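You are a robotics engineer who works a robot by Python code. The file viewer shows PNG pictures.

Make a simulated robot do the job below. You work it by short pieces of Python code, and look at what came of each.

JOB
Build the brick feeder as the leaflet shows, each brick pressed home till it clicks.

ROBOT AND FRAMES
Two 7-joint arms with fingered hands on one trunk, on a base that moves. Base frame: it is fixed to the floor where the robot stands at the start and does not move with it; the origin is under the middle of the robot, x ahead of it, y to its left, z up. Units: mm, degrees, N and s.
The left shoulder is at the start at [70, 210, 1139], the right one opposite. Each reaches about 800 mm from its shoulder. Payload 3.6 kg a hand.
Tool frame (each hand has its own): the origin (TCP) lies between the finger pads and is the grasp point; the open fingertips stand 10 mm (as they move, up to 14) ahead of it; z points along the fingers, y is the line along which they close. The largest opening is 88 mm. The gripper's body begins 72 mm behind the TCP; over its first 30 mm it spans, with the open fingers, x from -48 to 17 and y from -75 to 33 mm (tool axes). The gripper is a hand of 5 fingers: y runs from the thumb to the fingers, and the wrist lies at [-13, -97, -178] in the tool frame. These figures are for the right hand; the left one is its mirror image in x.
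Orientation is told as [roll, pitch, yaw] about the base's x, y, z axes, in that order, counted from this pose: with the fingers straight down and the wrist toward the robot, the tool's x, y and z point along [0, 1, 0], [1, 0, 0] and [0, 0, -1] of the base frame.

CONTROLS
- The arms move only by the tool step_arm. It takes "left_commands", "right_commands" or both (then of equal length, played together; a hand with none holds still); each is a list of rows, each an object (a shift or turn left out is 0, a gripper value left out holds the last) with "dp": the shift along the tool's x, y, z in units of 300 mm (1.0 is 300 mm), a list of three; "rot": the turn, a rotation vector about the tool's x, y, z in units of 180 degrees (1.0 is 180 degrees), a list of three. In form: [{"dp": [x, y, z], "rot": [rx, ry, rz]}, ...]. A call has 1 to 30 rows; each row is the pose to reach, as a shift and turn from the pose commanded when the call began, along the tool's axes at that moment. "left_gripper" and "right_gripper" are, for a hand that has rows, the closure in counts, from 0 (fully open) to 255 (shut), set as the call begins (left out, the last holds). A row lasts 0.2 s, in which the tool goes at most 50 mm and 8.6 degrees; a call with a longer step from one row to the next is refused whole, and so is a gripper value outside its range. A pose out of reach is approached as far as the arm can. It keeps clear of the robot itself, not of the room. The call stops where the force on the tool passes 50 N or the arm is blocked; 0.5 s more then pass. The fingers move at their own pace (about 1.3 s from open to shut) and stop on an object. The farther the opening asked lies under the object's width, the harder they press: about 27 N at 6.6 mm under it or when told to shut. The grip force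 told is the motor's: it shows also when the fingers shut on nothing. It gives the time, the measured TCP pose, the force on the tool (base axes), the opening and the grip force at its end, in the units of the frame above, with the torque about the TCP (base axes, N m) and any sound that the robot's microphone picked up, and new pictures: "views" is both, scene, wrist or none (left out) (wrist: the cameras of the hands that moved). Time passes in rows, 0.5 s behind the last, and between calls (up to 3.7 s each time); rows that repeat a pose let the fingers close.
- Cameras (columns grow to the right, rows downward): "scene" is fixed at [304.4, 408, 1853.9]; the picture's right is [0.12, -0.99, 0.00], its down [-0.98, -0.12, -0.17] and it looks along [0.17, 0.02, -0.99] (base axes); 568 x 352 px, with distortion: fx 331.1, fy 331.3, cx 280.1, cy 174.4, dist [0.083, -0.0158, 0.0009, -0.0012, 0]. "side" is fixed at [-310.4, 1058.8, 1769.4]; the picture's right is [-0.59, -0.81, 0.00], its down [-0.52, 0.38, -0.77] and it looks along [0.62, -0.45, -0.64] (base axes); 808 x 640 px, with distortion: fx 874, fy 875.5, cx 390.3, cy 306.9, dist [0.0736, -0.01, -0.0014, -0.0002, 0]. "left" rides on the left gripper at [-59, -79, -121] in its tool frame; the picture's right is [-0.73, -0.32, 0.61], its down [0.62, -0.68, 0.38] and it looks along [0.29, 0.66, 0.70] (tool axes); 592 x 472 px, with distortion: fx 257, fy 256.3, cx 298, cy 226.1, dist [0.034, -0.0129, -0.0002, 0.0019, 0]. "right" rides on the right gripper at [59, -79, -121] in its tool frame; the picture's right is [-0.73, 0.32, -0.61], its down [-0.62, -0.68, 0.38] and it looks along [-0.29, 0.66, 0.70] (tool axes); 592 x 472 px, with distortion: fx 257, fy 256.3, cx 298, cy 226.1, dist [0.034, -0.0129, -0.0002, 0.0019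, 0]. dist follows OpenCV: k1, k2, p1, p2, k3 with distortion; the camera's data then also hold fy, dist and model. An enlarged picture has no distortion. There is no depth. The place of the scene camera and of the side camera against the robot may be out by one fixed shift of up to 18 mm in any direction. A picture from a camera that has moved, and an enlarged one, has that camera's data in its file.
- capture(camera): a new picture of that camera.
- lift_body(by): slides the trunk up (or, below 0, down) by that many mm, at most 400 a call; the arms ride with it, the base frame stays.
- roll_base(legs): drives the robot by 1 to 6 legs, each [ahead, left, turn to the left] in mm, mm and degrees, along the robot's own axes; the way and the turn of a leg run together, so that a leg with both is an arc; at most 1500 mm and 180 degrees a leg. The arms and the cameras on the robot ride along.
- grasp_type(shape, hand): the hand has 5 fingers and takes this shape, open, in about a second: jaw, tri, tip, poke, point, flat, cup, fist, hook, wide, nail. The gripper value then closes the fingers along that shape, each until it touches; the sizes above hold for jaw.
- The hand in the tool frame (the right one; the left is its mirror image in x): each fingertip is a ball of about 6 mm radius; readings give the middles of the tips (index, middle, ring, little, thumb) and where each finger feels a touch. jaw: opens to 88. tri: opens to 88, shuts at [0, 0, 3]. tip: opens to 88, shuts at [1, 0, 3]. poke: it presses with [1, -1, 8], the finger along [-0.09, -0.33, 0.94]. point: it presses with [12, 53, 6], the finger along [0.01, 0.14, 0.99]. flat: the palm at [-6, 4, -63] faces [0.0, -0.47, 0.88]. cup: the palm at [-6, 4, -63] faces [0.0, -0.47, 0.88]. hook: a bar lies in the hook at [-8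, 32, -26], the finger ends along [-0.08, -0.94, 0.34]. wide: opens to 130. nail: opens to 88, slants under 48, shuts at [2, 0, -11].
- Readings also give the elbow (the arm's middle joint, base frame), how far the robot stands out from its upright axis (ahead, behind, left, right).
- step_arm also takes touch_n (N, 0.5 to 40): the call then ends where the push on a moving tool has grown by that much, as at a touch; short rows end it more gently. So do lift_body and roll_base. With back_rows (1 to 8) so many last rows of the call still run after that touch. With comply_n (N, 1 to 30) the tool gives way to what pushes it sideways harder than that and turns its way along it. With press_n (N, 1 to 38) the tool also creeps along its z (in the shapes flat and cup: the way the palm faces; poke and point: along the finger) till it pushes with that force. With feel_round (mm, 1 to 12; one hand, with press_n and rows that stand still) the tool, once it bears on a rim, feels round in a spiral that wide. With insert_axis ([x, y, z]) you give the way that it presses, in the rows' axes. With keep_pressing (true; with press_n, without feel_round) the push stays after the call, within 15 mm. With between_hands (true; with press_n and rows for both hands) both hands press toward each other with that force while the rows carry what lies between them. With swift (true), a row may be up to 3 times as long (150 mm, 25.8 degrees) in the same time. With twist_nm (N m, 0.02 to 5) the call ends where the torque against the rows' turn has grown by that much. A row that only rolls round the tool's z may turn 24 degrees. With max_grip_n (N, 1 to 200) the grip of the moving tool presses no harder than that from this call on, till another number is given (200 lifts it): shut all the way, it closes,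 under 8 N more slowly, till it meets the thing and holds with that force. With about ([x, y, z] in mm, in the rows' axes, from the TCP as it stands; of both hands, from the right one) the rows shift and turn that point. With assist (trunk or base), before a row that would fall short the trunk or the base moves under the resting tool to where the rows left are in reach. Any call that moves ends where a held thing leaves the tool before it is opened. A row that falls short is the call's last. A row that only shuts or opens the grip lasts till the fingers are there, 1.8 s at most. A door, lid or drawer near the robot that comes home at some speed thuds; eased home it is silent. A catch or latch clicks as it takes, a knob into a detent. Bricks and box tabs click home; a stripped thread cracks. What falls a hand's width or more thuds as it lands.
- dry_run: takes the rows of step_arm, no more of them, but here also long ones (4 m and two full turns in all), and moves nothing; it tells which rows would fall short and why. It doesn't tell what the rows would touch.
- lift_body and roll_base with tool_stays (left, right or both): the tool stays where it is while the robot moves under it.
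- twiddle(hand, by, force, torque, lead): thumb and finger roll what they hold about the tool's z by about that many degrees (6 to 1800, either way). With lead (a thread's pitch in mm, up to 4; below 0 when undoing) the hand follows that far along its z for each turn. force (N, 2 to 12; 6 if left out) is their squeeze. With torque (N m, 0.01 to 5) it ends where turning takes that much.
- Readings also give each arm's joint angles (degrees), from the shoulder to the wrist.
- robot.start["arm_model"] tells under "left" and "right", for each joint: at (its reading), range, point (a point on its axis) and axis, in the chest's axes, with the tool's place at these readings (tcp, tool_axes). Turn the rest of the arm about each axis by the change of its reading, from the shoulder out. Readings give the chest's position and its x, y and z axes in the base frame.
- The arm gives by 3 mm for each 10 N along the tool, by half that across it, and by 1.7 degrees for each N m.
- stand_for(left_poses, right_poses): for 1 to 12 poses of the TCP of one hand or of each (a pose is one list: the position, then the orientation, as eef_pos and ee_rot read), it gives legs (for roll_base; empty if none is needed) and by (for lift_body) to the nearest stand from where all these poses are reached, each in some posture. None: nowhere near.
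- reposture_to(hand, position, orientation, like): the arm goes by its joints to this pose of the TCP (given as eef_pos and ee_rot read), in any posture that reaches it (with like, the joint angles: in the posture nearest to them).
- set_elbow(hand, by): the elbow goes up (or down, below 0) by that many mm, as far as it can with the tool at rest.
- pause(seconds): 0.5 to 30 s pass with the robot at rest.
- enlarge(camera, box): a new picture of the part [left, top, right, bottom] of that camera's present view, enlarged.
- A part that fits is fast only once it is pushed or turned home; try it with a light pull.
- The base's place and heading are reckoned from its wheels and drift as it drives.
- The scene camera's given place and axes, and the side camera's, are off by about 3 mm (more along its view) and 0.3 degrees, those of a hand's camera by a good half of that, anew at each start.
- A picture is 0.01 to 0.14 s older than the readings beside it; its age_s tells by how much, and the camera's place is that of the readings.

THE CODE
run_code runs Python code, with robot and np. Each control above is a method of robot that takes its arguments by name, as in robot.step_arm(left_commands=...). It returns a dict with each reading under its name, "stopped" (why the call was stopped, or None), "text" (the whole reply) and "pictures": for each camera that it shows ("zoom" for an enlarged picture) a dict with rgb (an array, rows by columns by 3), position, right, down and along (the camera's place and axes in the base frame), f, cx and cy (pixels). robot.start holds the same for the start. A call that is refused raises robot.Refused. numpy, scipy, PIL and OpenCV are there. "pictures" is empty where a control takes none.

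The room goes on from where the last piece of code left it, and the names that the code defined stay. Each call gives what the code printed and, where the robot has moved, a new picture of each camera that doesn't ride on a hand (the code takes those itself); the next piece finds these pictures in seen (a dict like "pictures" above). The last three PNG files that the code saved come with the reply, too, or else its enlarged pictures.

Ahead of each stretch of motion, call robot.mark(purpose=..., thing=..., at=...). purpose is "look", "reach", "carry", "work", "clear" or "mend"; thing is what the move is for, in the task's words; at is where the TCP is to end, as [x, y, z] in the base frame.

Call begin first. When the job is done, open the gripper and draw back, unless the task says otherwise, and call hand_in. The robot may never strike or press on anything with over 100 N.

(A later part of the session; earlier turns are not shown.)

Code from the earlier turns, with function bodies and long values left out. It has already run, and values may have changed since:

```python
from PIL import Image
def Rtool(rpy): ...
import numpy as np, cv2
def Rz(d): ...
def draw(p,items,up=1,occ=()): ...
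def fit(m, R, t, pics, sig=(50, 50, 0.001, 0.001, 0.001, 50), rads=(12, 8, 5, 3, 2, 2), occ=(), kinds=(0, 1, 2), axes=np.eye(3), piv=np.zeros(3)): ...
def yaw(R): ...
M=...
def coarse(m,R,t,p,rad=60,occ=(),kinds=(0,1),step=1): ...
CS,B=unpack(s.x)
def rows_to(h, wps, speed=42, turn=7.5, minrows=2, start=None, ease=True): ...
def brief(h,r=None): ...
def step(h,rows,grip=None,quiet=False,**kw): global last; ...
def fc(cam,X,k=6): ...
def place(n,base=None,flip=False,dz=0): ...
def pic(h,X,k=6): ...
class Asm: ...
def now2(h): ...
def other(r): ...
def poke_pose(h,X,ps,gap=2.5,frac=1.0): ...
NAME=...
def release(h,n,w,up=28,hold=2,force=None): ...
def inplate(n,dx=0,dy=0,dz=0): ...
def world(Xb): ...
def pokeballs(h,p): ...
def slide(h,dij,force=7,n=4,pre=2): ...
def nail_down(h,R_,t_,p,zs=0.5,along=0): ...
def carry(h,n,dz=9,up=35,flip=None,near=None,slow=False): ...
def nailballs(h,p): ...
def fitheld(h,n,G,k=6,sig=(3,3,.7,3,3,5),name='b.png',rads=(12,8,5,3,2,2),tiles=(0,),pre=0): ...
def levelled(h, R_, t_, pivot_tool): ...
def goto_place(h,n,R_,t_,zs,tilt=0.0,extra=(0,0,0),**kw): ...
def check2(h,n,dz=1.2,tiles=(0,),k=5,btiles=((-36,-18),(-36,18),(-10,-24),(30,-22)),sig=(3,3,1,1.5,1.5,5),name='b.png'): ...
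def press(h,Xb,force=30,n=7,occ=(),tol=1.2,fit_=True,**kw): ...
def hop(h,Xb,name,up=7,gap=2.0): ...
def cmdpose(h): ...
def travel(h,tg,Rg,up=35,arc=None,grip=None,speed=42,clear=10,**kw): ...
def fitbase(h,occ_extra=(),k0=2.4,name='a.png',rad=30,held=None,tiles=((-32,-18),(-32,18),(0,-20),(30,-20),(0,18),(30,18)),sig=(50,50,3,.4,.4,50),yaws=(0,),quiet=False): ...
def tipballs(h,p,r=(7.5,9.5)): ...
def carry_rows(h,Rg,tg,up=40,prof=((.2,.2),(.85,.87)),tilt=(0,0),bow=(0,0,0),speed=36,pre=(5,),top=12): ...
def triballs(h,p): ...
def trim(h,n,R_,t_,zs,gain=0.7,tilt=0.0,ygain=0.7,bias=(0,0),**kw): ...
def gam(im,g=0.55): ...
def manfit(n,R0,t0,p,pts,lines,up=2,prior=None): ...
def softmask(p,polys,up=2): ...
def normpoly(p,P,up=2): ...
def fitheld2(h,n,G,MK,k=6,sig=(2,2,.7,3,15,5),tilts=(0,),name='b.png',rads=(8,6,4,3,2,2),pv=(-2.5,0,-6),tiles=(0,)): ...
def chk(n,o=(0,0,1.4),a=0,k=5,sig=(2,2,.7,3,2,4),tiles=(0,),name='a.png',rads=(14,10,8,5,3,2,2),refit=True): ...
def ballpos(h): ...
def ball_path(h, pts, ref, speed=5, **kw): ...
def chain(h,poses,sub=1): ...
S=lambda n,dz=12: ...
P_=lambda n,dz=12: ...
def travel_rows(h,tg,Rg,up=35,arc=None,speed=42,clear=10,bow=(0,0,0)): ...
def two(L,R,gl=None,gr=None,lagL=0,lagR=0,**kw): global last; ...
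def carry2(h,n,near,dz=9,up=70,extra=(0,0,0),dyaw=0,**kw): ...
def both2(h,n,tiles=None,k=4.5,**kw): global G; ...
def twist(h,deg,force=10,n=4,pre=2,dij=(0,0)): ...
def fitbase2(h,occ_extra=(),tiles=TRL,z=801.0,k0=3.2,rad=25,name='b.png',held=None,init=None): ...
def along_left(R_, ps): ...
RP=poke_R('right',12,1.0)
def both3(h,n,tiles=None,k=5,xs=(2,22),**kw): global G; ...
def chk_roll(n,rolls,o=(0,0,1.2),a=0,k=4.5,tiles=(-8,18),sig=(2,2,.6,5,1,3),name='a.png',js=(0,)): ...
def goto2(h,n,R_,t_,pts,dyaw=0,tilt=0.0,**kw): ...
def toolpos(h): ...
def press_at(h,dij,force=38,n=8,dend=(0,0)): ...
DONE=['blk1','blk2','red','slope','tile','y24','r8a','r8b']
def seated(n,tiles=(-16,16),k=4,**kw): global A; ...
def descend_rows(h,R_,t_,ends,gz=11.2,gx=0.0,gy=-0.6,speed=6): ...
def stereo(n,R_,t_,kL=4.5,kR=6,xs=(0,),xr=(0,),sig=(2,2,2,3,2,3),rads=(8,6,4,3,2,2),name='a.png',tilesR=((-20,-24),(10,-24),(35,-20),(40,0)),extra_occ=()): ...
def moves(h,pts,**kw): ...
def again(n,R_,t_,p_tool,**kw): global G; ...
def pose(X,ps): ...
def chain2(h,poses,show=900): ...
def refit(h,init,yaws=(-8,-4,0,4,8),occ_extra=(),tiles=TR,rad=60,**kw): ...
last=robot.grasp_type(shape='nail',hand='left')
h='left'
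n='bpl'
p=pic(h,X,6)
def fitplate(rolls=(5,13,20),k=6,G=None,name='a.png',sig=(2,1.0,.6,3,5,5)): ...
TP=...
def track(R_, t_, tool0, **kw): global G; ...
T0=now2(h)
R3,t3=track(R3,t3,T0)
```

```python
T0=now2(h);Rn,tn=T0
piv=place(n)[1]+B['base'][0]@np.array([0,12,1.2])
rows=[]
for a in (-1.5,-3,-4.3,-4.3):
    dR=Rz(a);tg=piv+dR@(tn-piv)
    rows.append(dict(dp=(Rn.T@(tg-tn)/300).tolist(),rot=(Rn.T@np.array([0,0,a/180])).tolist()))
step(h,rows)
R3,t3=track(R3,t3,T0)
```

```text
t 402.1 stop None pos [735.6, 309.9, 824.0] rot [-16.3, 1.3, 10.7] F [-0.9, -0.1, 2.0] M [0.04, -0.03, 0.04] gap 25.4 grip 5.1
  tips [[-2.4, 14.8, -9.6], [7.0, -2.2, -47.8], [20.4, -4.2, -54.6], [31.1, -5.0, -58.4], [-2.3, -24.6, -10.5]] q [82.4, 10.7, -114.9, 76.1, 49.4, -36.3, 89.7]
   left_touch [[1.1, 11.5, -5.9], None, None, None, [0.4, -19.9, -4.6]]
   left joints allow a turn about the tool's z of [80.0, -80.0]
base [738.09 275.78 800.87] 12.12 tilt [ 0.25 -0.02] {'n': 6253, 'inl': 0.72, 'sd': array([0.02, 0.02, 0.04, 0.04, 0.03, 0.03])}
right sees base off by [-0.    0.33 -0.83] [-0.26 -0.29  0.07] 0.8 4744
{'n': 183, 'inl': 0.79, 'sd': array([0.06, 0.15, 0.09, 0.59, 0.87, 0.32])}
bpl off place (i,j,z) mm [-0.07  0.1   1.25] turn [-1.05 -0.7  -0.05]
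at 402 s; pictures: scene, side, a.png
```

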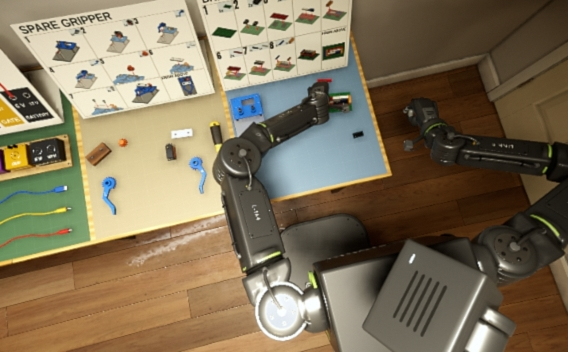

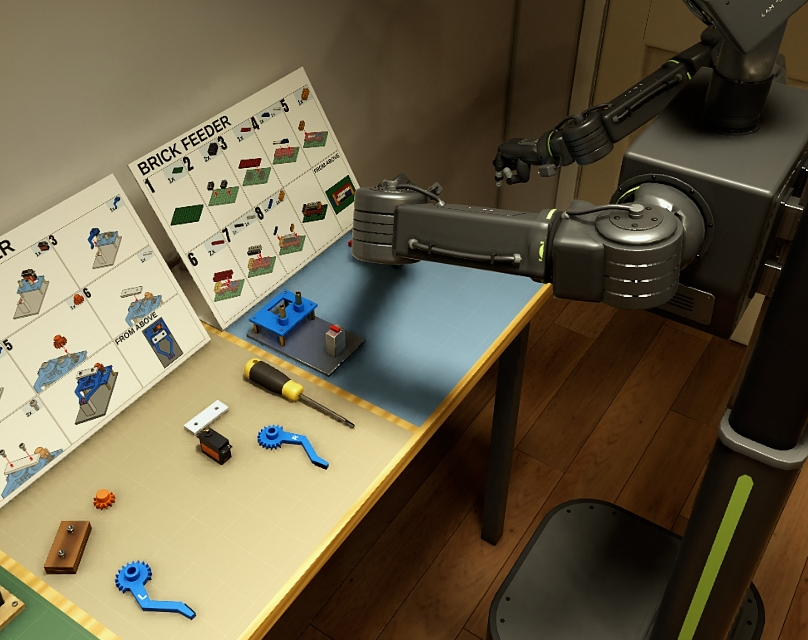

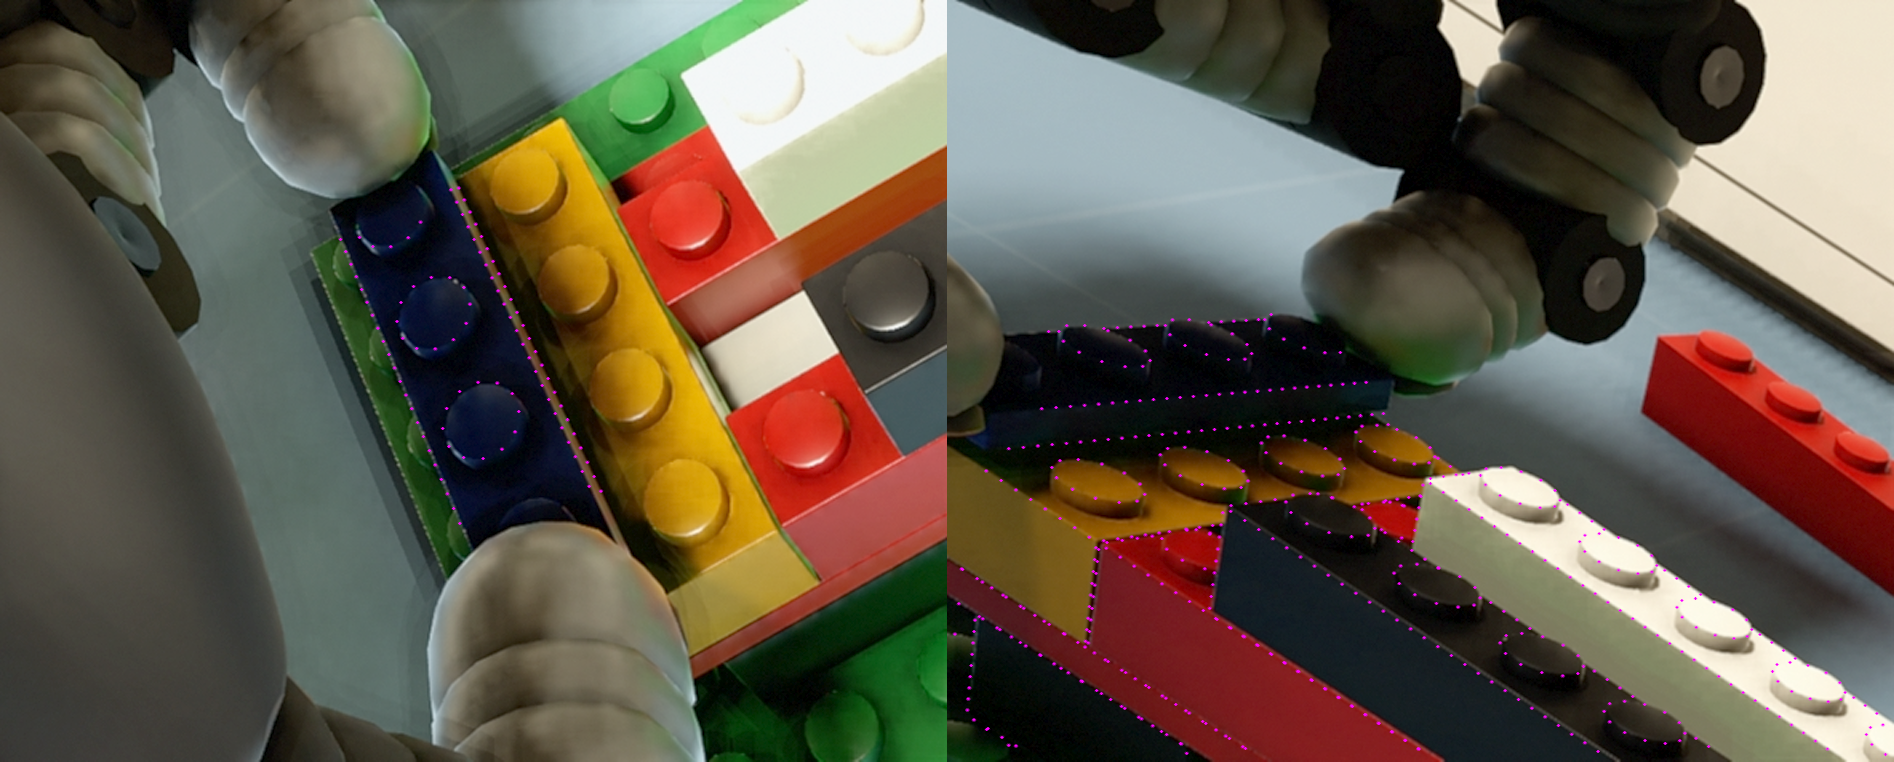

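```python
Rn,tn=now2(h)
step(h,[dict(dp=(Rn.T@[0,0,.5]/300).tolist())],grip=255,max_grip_n=2,quiet=True)
release(h,n,44,up=30,hold=3)
fitbase2(h,occ_extra=[(M[n],R3,t3)],tiles=TP,name=None,rad=20)
R3,t3=stereo(n,*[place(n)[0],place(n,dz=1.25)[1]],kL=6)
```

```text
t 405.7 stop None pos [735.1, 312.9, 852.3] rot [-16.3, 1.3, 10.7] F [-0.2, -0.2, -0.5] M [0.01, -0.03, -0.02] gap 43.7 grip 0.0
  tips [[-0.6, 28.1, -10.0], [6.8, -3.0, -40.4], [21.6, -6.4, -47.4], [30.0, -6.6, -51.9], [-1.5, -29.2, -10.7]] q [85.5, 12.4, -113.5, 79.7, 52.3, -38.7, 88.2]
   left joints allow a turn about the tool's z of [20.0, -80.0]
base [736.13 275.81 801.02] 9.65 tilt [ 0.18 -0.06] {'n': 7532, 'inl': 0.75, 'sd': array([0.02, 0.02, 0.05, 0.04, 0.03, 0.02])}
right sees base off by [-0.39  0.45 -1.05] [-0.31 -0.19  0.16] 0.76 4737
{'n': 232, 'inl': 0.84, 'sd': array([0.05, 0.08, 0.07, 0.38, 0.69, 0.18])}
bpl off place (i,j,z) mm [-0.05 -0.05  1.32] turn [-0.7  -0.66  0.17]
at 406 s; pictures: scene, side, a.png
```

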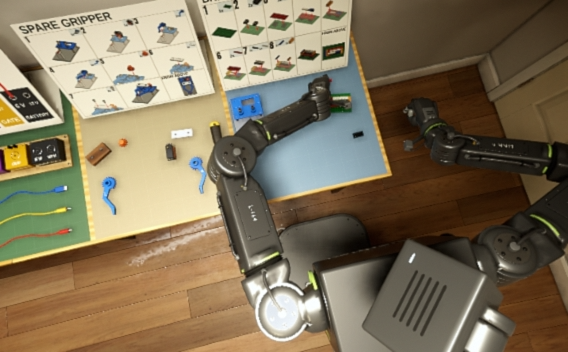

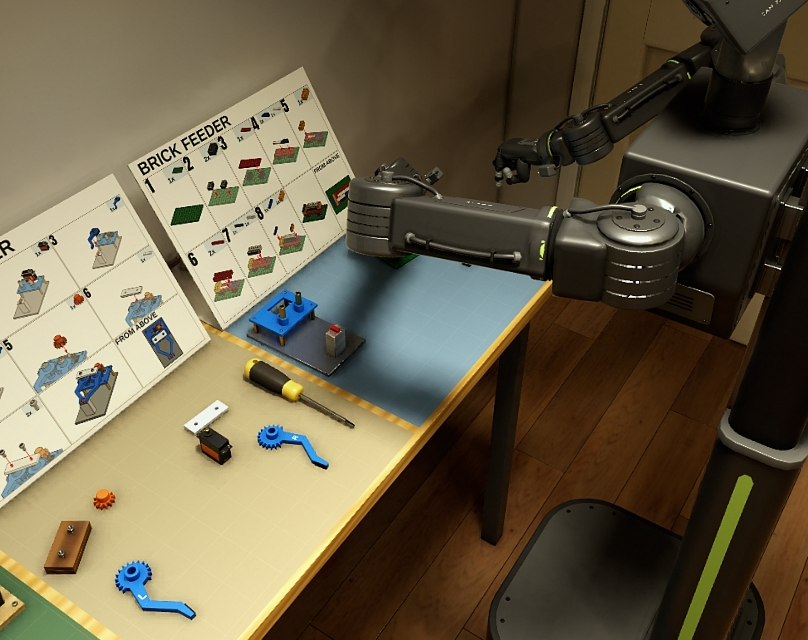

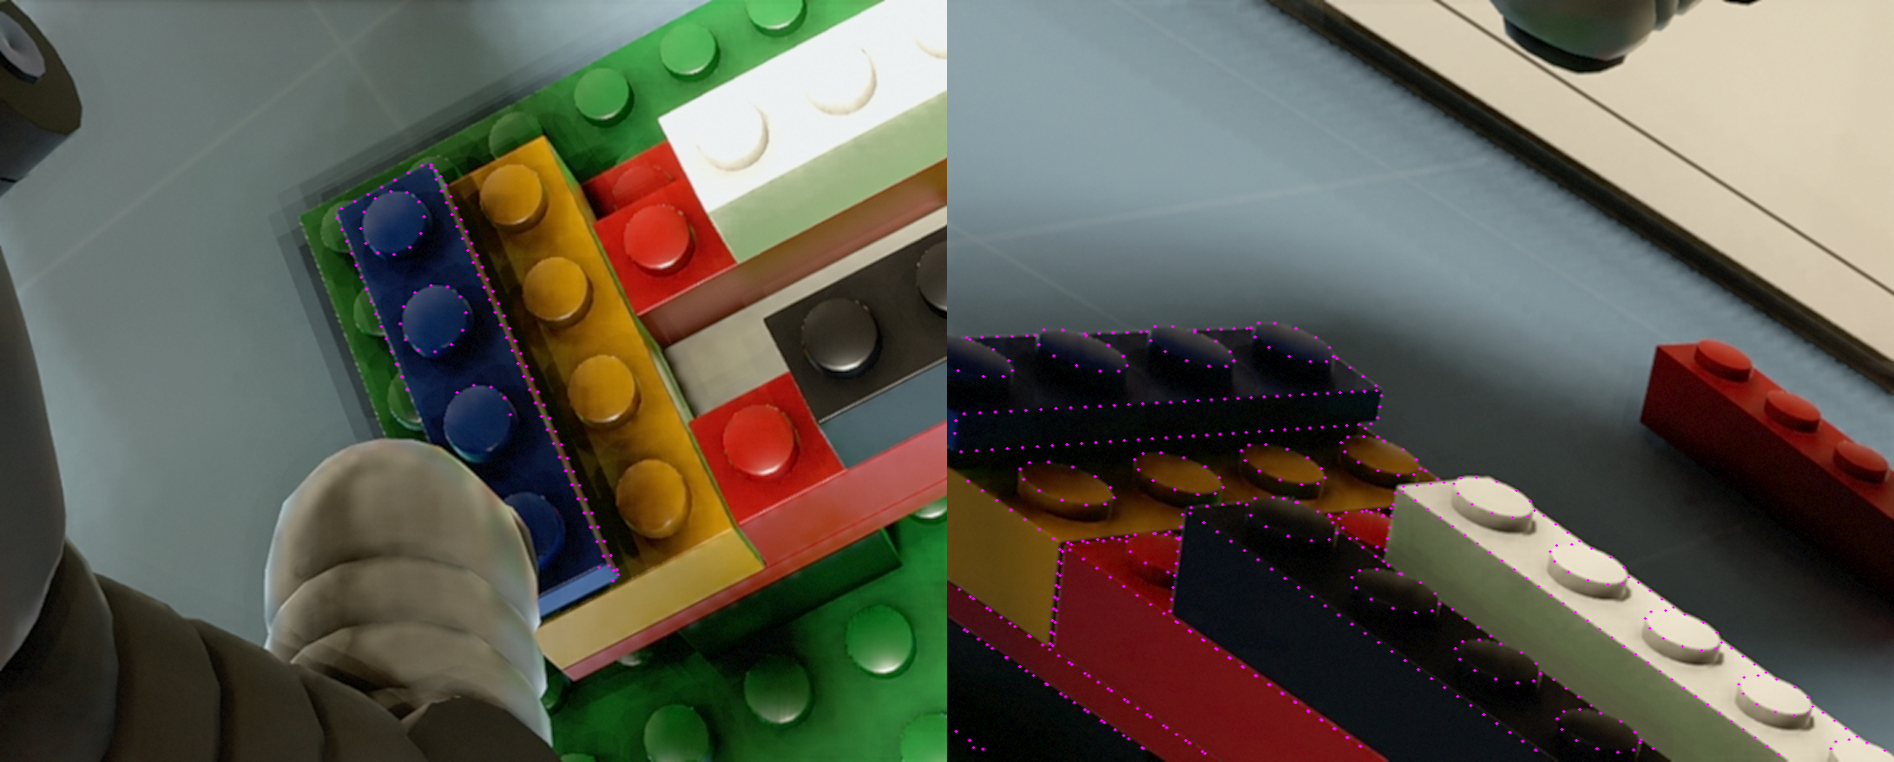

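```python
REST=np.array([470.,470.,925.])
robot.mark(purpose='clear',thing=NAME['bpl'],at=REST.tolist())
n='bpl';ref=place(n,(np.eye(3),np.zeros(3)))[1]
tgR,RgR=poke_pose('right',world(ref+[0,-1,6.2]),9,gap=7)
Rn,tn=now2('left')
L=rows_to('left',[(tn+[-15,12,38],Rn),(REST,Rtool([0,0,15]))],start=(Rn,tn),speed=40)
R=rows_to('right',[(tgR+[-8,-45,36],RgR),(tgR,RgR)],speed=32)
two(L,R,gl=0,lagR=3)
h='right'
TR4=((-30,-24),(-10,-26),(15,-26),(-46,0),(-46,22),(-46,-24))
fitbase2(h,occ_extra=[(M[n],)+place(n,dz=1.3)],tiles=TR4,name='a.png')
print('ball',ballpos(h)-ref)
p=fc('side',world(ref+[10,0,8]),11);Image.fromarray(gam(p['rgb'],.6)).save('b.png')
```

```text
left hand would fall short: row 10, 11, 12, 13 (row 10: joint 4 at its end (1 is at the shoulder); short by 6.0 mm and 0.0 degrees; the last pose is in reach with the trunk moved by 50.0 mm; with assist the robot looks for a place from which the rows are in reach)
left fingertips at the last pose, as now bent (base frame): [[496.0, 474.0, 934.0], [464.0, 473.0, 964.0], [458.0, 486.0, 971.0], [454.0, 494.0, 976.0], [441.0, 459.0, 935.0]]
right fingertips at the last pose, as now bent (base frame): [[730.0, 312.0, 842.0], [716.0, 297.0, 881.0], [713.0, 282.0, 884.0], [711.0, 271.0, 889.0], [715.0, 309.0, 876.0]]
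Traceback (most recent call last):
  File "code247", line 8, in <module>
    two(L,R,gl=0,lagR=3)
    ~~~^^^^^^^^^^^^^^^^^
  File "code116", line 14, in two
    if not d_.startswith('every row'): print(d_);raise RuntimeError('out of reach')
                                                 ^^^^^^^^^^^^^^^^^^^^^^^^^^^^^^^^^^
RuntimeError: out of reach
at 406 s; pictures: scene, side
```

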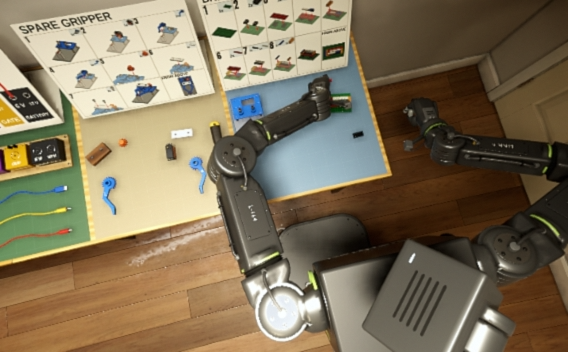

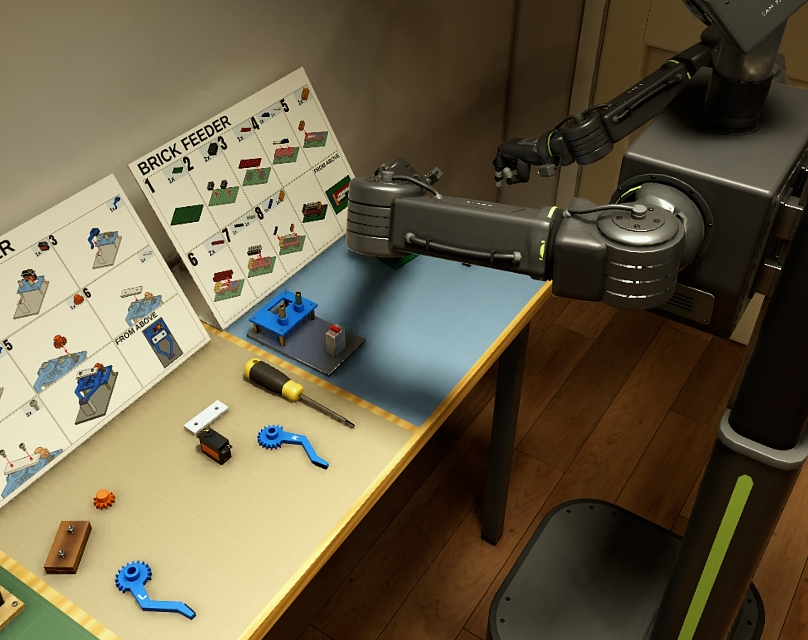

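```python
REST=np.array([465.,520.,895.])
robot.mark(purpose='clear',thing=NAME['bpl'],at=REST.tolist())
L=rows_to('left',[(tn+[-15,12,38],Rn),(REST,Rtool([0,0,-25]))],start=(Rn,tn),speed=40)
R=rows_to('right',[(tgR+[-8,-45,36],RgR),(tgR,RgR)],speed=32)
two(L,R,gl=0,lagR=3)
h='right'
TR4=((-30,-24),(-10,-26),(15,-26),(-46,0),(-46,22),(-46,-24))
fitbase2(h,occ_extra=[(M[n],)+place(n,dz=1.3)],tiles=TR4,name='a.png')
print('ball',ballpos(h)-ref)
p=fc('side',world(ref+[10,0,8]),11);Image.fromarray(gam(p['rgb'],.6)).save('b.png')
```

```text
13 rows
t 409.5 stop None pos [462.4, 516.7, 895.3] rot [-0.1, -0.1, -24.8] F [0.5, -0.7, 0.5] M [-0.01, -0.01, -0.01] gap 78.4 grip 0.0
  tips [[-0.4, 47.2, 2.9], [6.8, -3.0, -40.4], [21.6, -6.4, -47.4], [30.0, -6.6, -51.9], [-1.0, -50.8, 0.4]] q [103.2, 78.5, -126.9, 130.7, 66.7, -33.8, 14.3]
   left joints allow a turn about the tool's z of [190.0, -60.0]
   right joints allow a turn about the tool's z of [70.0, -360.0]
t 409.5 stop None pos [731.4, 311.0, 844.0] rot [4.8, -19.2, 8.0] F [0.0, 0.8, -1.1] M [0.0, -0.01, 0.02] gap 0.1 grip 0.0
  tips [[1.9, -0.3, 3.1], [-7.5, -3.1, -40.1], [-20.6, -5.7, -45.8], [-30.6, -7.7, -52.6], [4.9, -2.2, -33.6]] q [66.7, 26.9, -97.2, 99.0, 8.0, -77.9, 103.9]
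   left joints allow a turn about the tool's z of [190.0, -60.0]
   right joints allow a turn about the tool's z of [70.0, -360.0]
base [737.48 276.28 800.43] 9.9 tilt [0.11 0.02] {'n': 4253, 'inl': 0.78, 'sd': array([0.05, 0.03, 0.06, 0.04, 0.06, 0.03])}
ball [-1.27  1.4  15.49]
at 415 s; pictures: scene, side, a.png, b.png
```

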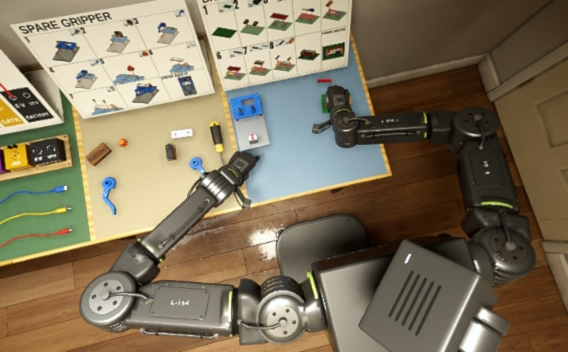

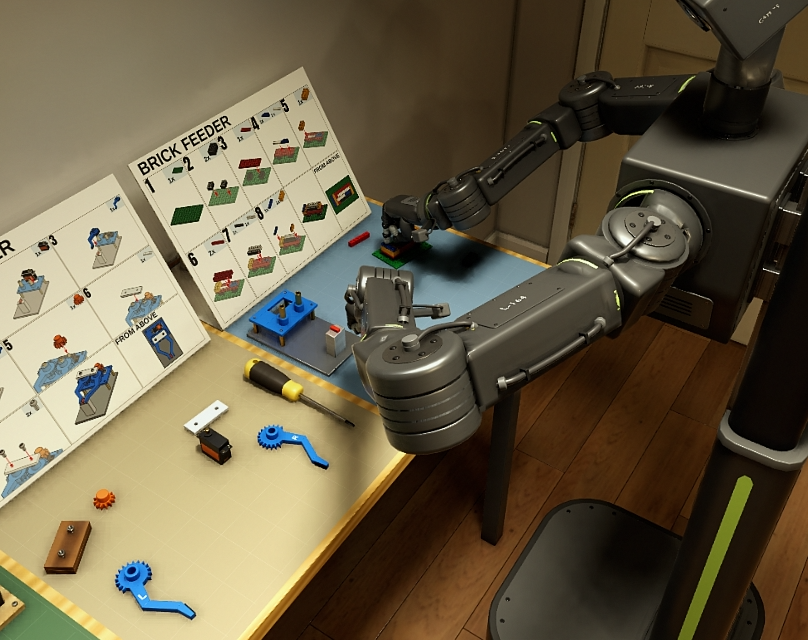

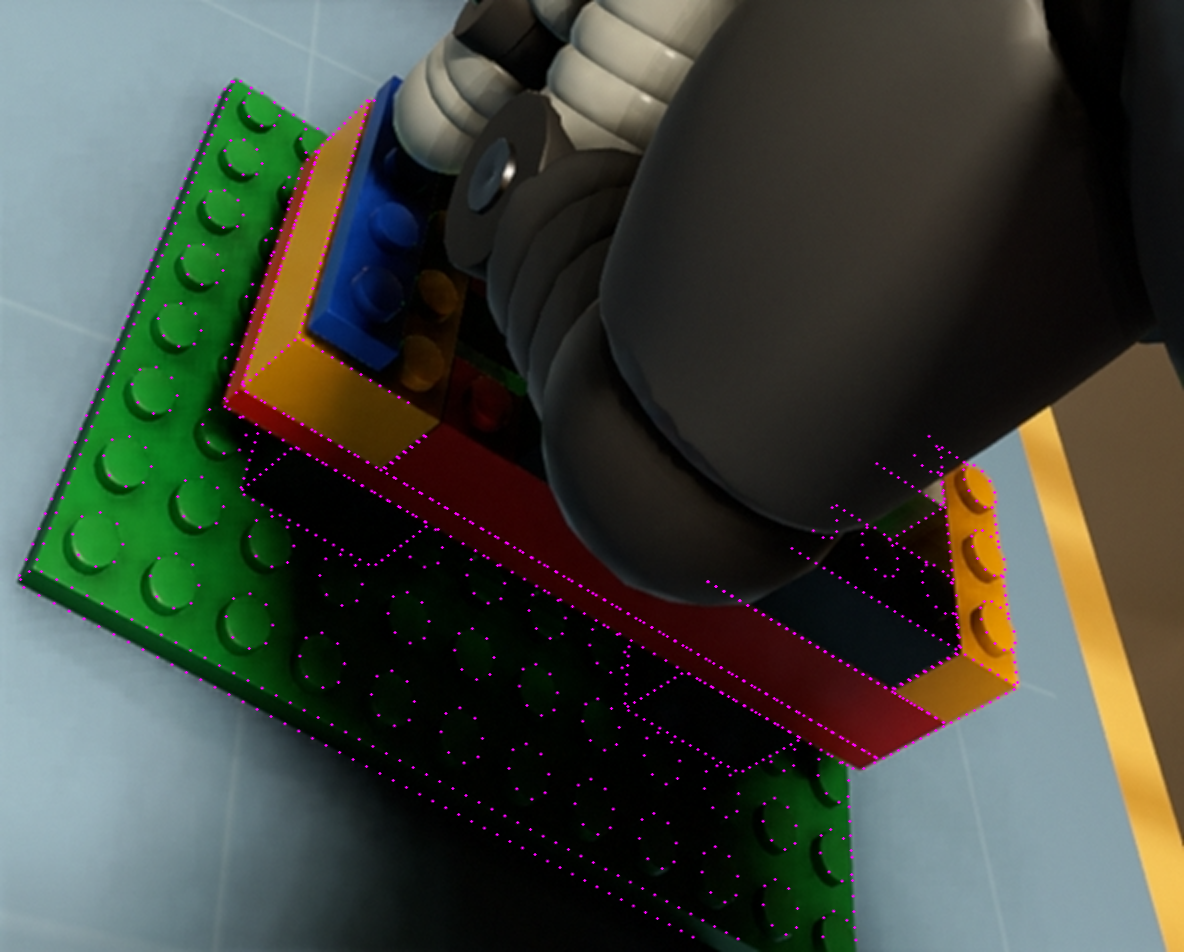

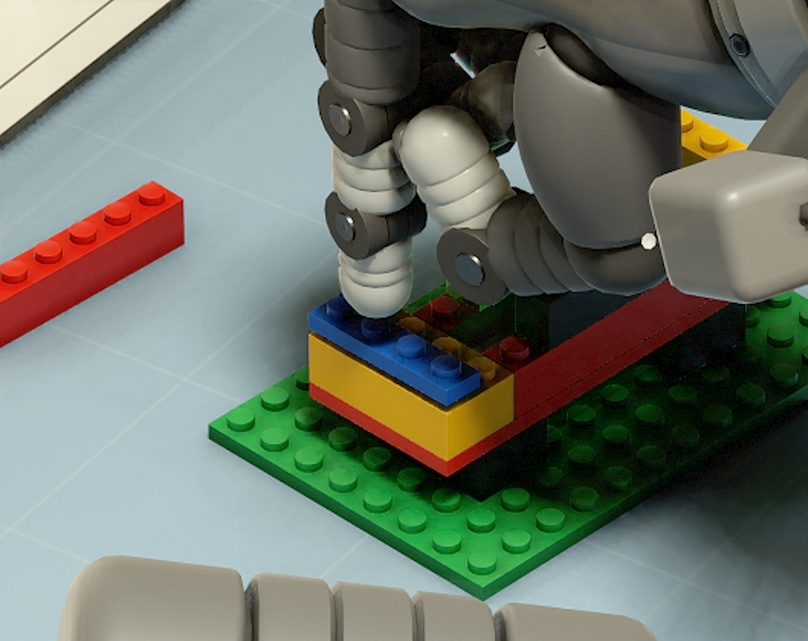

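```python
robot.mark(purpose='work',thing=NAME['bpl'],at=(now2('right')[1]+[0,0,-7]).tolist())
ball_path(h,[(0,-1.4,13.8),(0,-1.4,12.6)],ref,speed=5,quiet=True)
fitbase2(h,occ_extra=[(M[n],)+place(n,dz=1.3)],tiles=TR4,name=None)
b=ballpos(h)-ref;print('ball',b)
if abs(b[0])<1.1 and abs(b[1]+1.4)<2.2:
    r=press_at(h,(0,0),force=27,n=7,dend=(0,-1.5))
    fitbase2(h,occ_extra=[(M[n],)+place(n,dz=.5)],tiles=TR4,name=None)
    print('ball',ballpos(h)-ref)
    R_,t_=chk(n,(0,0,.5),k=6,tiles=(-6,),sig=(.3,.3,1,3,3,2),refit=False,rads=(6,4,3,2,2))
p=fc('side',world(ref+[5,0,4]),12);Image.fromarray(gam(p['rgb'],.6)).save('b.png')
```

```text
base [736.23 275.8  801.66] 9.8 tilt [0.04 0.24] {'n': 3662, 'inl': 0.8, 'sd': array([0.05, 0.03, 0.06, 0.04, 0.06, 0.04])}
ball [ 1.13 -2.35 13.05]
at 423 s; pictures: scene, side, b.png
```

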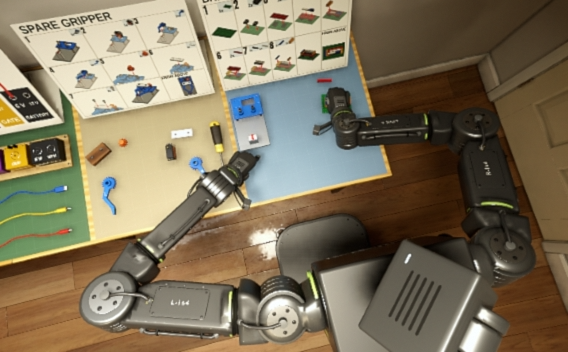

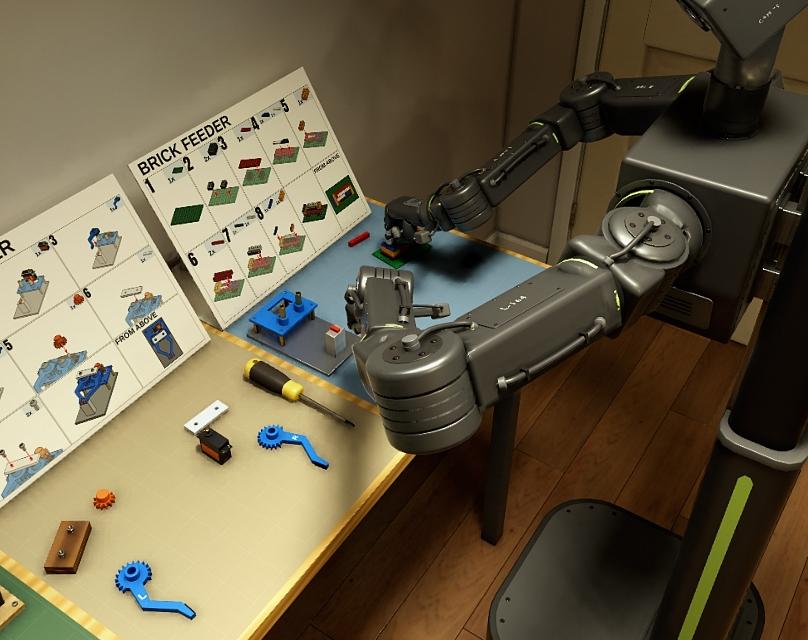

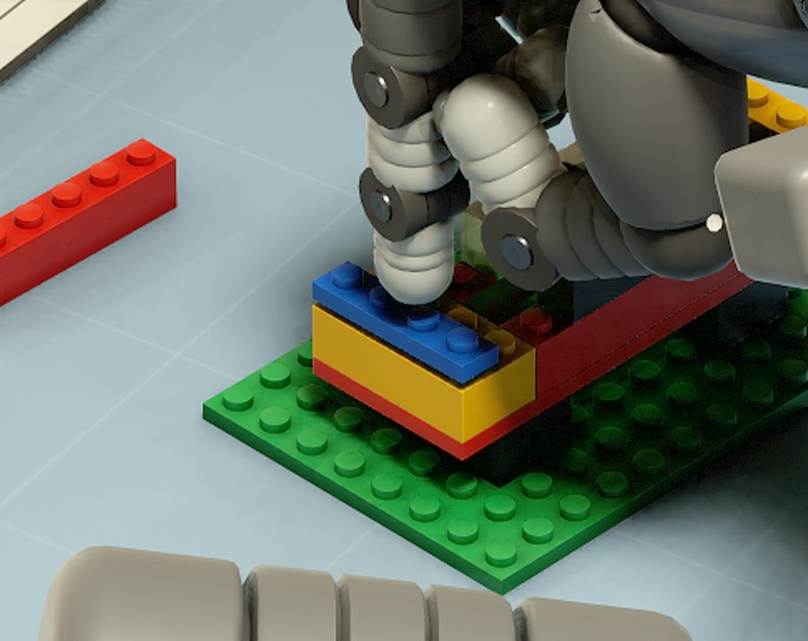

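```python
Rn,tn=now2(h);Rb=B['base'][0]
rows=[dict(dp=(Rn.T@Rb@np.array([-.7,-1.2*min(1,(k+1)/5),0.])/300).tolist()) for k in range(7)]
r=step(h,rows,press_n=27);other(r)
fitbase2(h,occ_extra=[(M[n],)+place(n,dz=.5)],tiles=TR4,name=None)
print('ball',ballpos(h)-ref)
R_,t_=chk(n,(0,0,.5),k=6,tiles=(-6,),sig=(.3,.3,1,3,3,2),refit=False,rads=(6,4,3,2,2))
p=fc('side',world(ref+[5,0,4]),12);Image.fromarray(gam(p['rgb'],.6)).save('b.png')
```

```text
t 426.6 stop None pos [724.8, 308.1, 837.0] rot [5.1, -20.2, 8.0] F [-1.5, -1.7, 25.3] M [0.1, -0.14, -0.01] gap 0.1 grip 0.0
  tips [[2.5, 1.8, 3.6], [-7.5, -3.1, -40.1], [-20.6, -5.7, -45.8], [-30.6, -7.7, -52.6], [4.9, -2.2, -33.6]] q [65.1, 26.9, -97.4, 98.5, 5.5, -77.6, 105.0]
   left_mean force [0.07, -0.07, 0.14]
   right_mean force [-1.75, -2.11, 26.1]
   right_touch [[1.7, 4.6, 8.7], None, None, None, None]
   right joints allow a turn about the tool's z of [70.0, -360.0]
   heard click
['heard: click']
base [736.55 276.94 800.12] 9.84 tilt [0.03 0.16] {'n': 3286, 'inl': 0.78, 'sd': array([0.06, 0.03, 0.06, 0.04, 0.07, 0.04])}
ball [ 0.34 -0.16  8.83]
{'x': array([ 0.26, -0.03,  0.82, -1.04, -0.03, -0.17]), 'n': 23, 'inl': 0.65, 'sd': array([0.14, 0.28, 0.32, 0.72, 2.43, 0.38])}
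bpl off place (i,j,z) mm [ 0.26 -0.03  1.32] turn [-1.04 -0.03 -0.17]
at 433 s; pictures: scene, side, a.png, b.png
```

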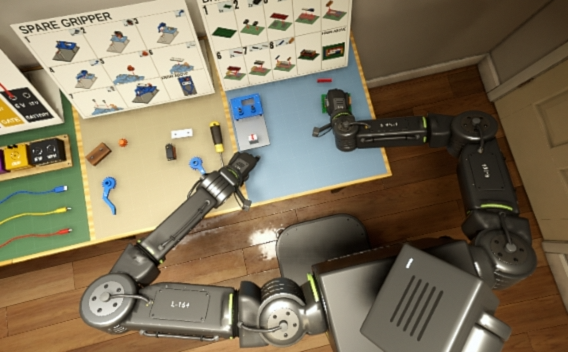

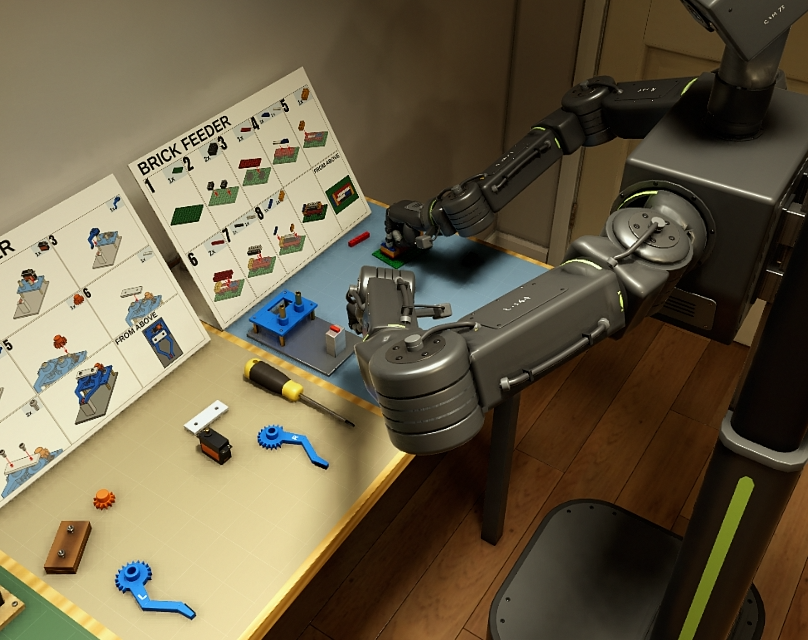

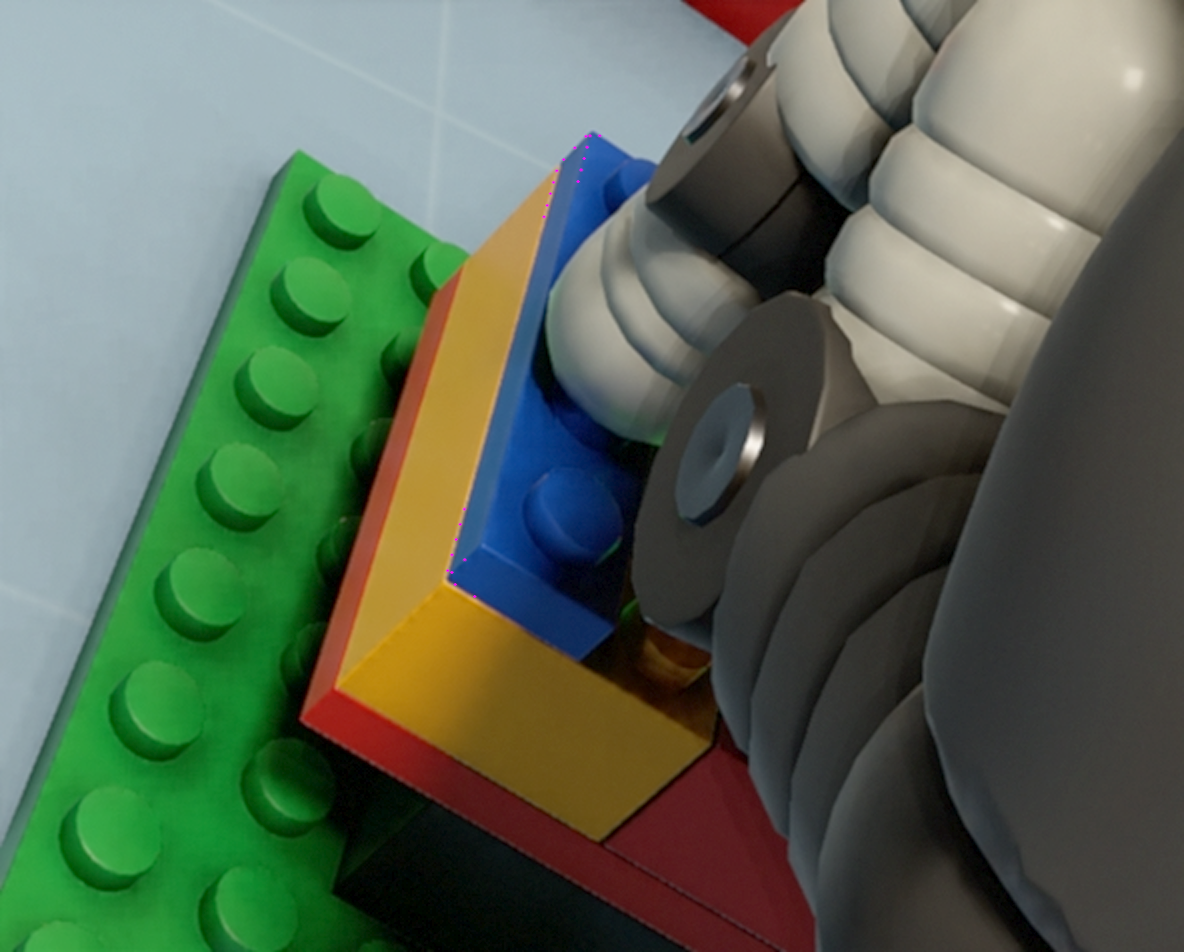

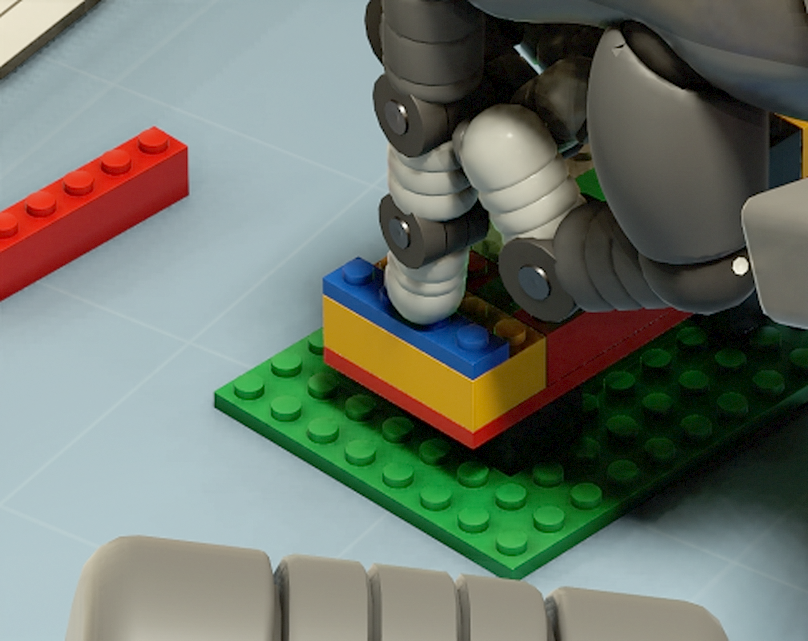

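```python
DONE.append('bpl');A=Asm(DONE)
END=np.array([680.,70.,915.])
robot.mark(purpose='clear',thing='brick feeder',at=END.tolist())
rows=travel_rows('right',END,RP,up=55,clear=22)
Rn,tn=now2('right');o=Rn.T@B['base'][0]@np.array([0,1.5,0])/300
rows=[dict(w,dp=(np.array(w['dp'])+o).tolist()) for w in rows]
d_=robot.dry_run(right_commands=rows)['text'];print(len(rows),d_[:120])
if d_.startswith('every row'):
    step('right',rows);other(last)
    last=robot.grasp_type(shape='jaw',hand='right');brief('right');other(last)
Rb,tb=B['base'];q=fc('side',tb+[0,0,15],9);t1,s_=coarse(A,Rb,tb,q,rad=60,kinds=(0,1));R1,t1,inf=fit(A,Rb,t1,[q],sig=(50,50,.05,.1,.1,50),rads=(8,6,4,3,2));print(t1,yaw(R1)+90,inf['inl'])
Image.fromarray(np.hstack([gam(q['rgb'],.7),gam(draw(q,[(A,R1,t1)],1),.7)])).save('a.png')
p=pic('right',t1+[0,0,15],3.6);Image.fromarray(gam(cv2.resize(p['rgb'],None,fx=2,fy=2,interpolation=cv2.INTER_CUBIC),.7)).save('b.png')
z3=robot.enlarge(camera='scene',box=[300,40,380,125])['pictures']['zoom']['rgb'];Image.fromarray(cv2.resize(z3,None,fx=2.5,fy=2.5,interpolation=cv2.INTER_CUBIC)).save('c.png')
```

```text
12 every row is in reach
right fingertips at the last pose, as now bent (base frame): [[687.0, 73.0, 912.0], [672.0, 56.0, 
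t 435.9 stop None pos [684.7, 66.6, 913.1] rot [5.7, -18.3, 11.0] F [-0.4, -1.0, 0.4] M [0.02, 0.0, 0.04] gap 0.1 grip 0.0
  tips [[2.1, 1.0, 1.5], [-7.5, -3.1, -40.1], [-20.6, -5.7, -45.8], [-30.6, -7.7, -52.6], [4.9, -2.2, -33.6]] q [78.4, 79.8, -109.2, 137.9, 4.7, -60.8, 99.7]
   right joints allow a turn about the tool's z of [20.0, -40.0]
   heard pop
['heard: pop']
t 436.9 stop None pos [685.0, 66.6, 913.2] rot [5.5, -18.3, 11.0] F [0.5, -0.4, -0.1] M [0.02, -0.01, 0.0] gap 79.6 grip 0.1
  tips [[3.6, 47.4, 3.1], [-9.1, 47.0, 3.3], [-22.4, 43.4, 2.2], [-36.6, 39.8, -12.4], [0.6, -46.9, 2.7]] q [78.5, 79.8, -109.1, 137.9, 4.8, -61.0, 99.7]
[]
[737.41 279.2  800.11] 9.072830255568576 0.77
at 440 s; pictures: scene, side, a.png, b.png, c.png
```

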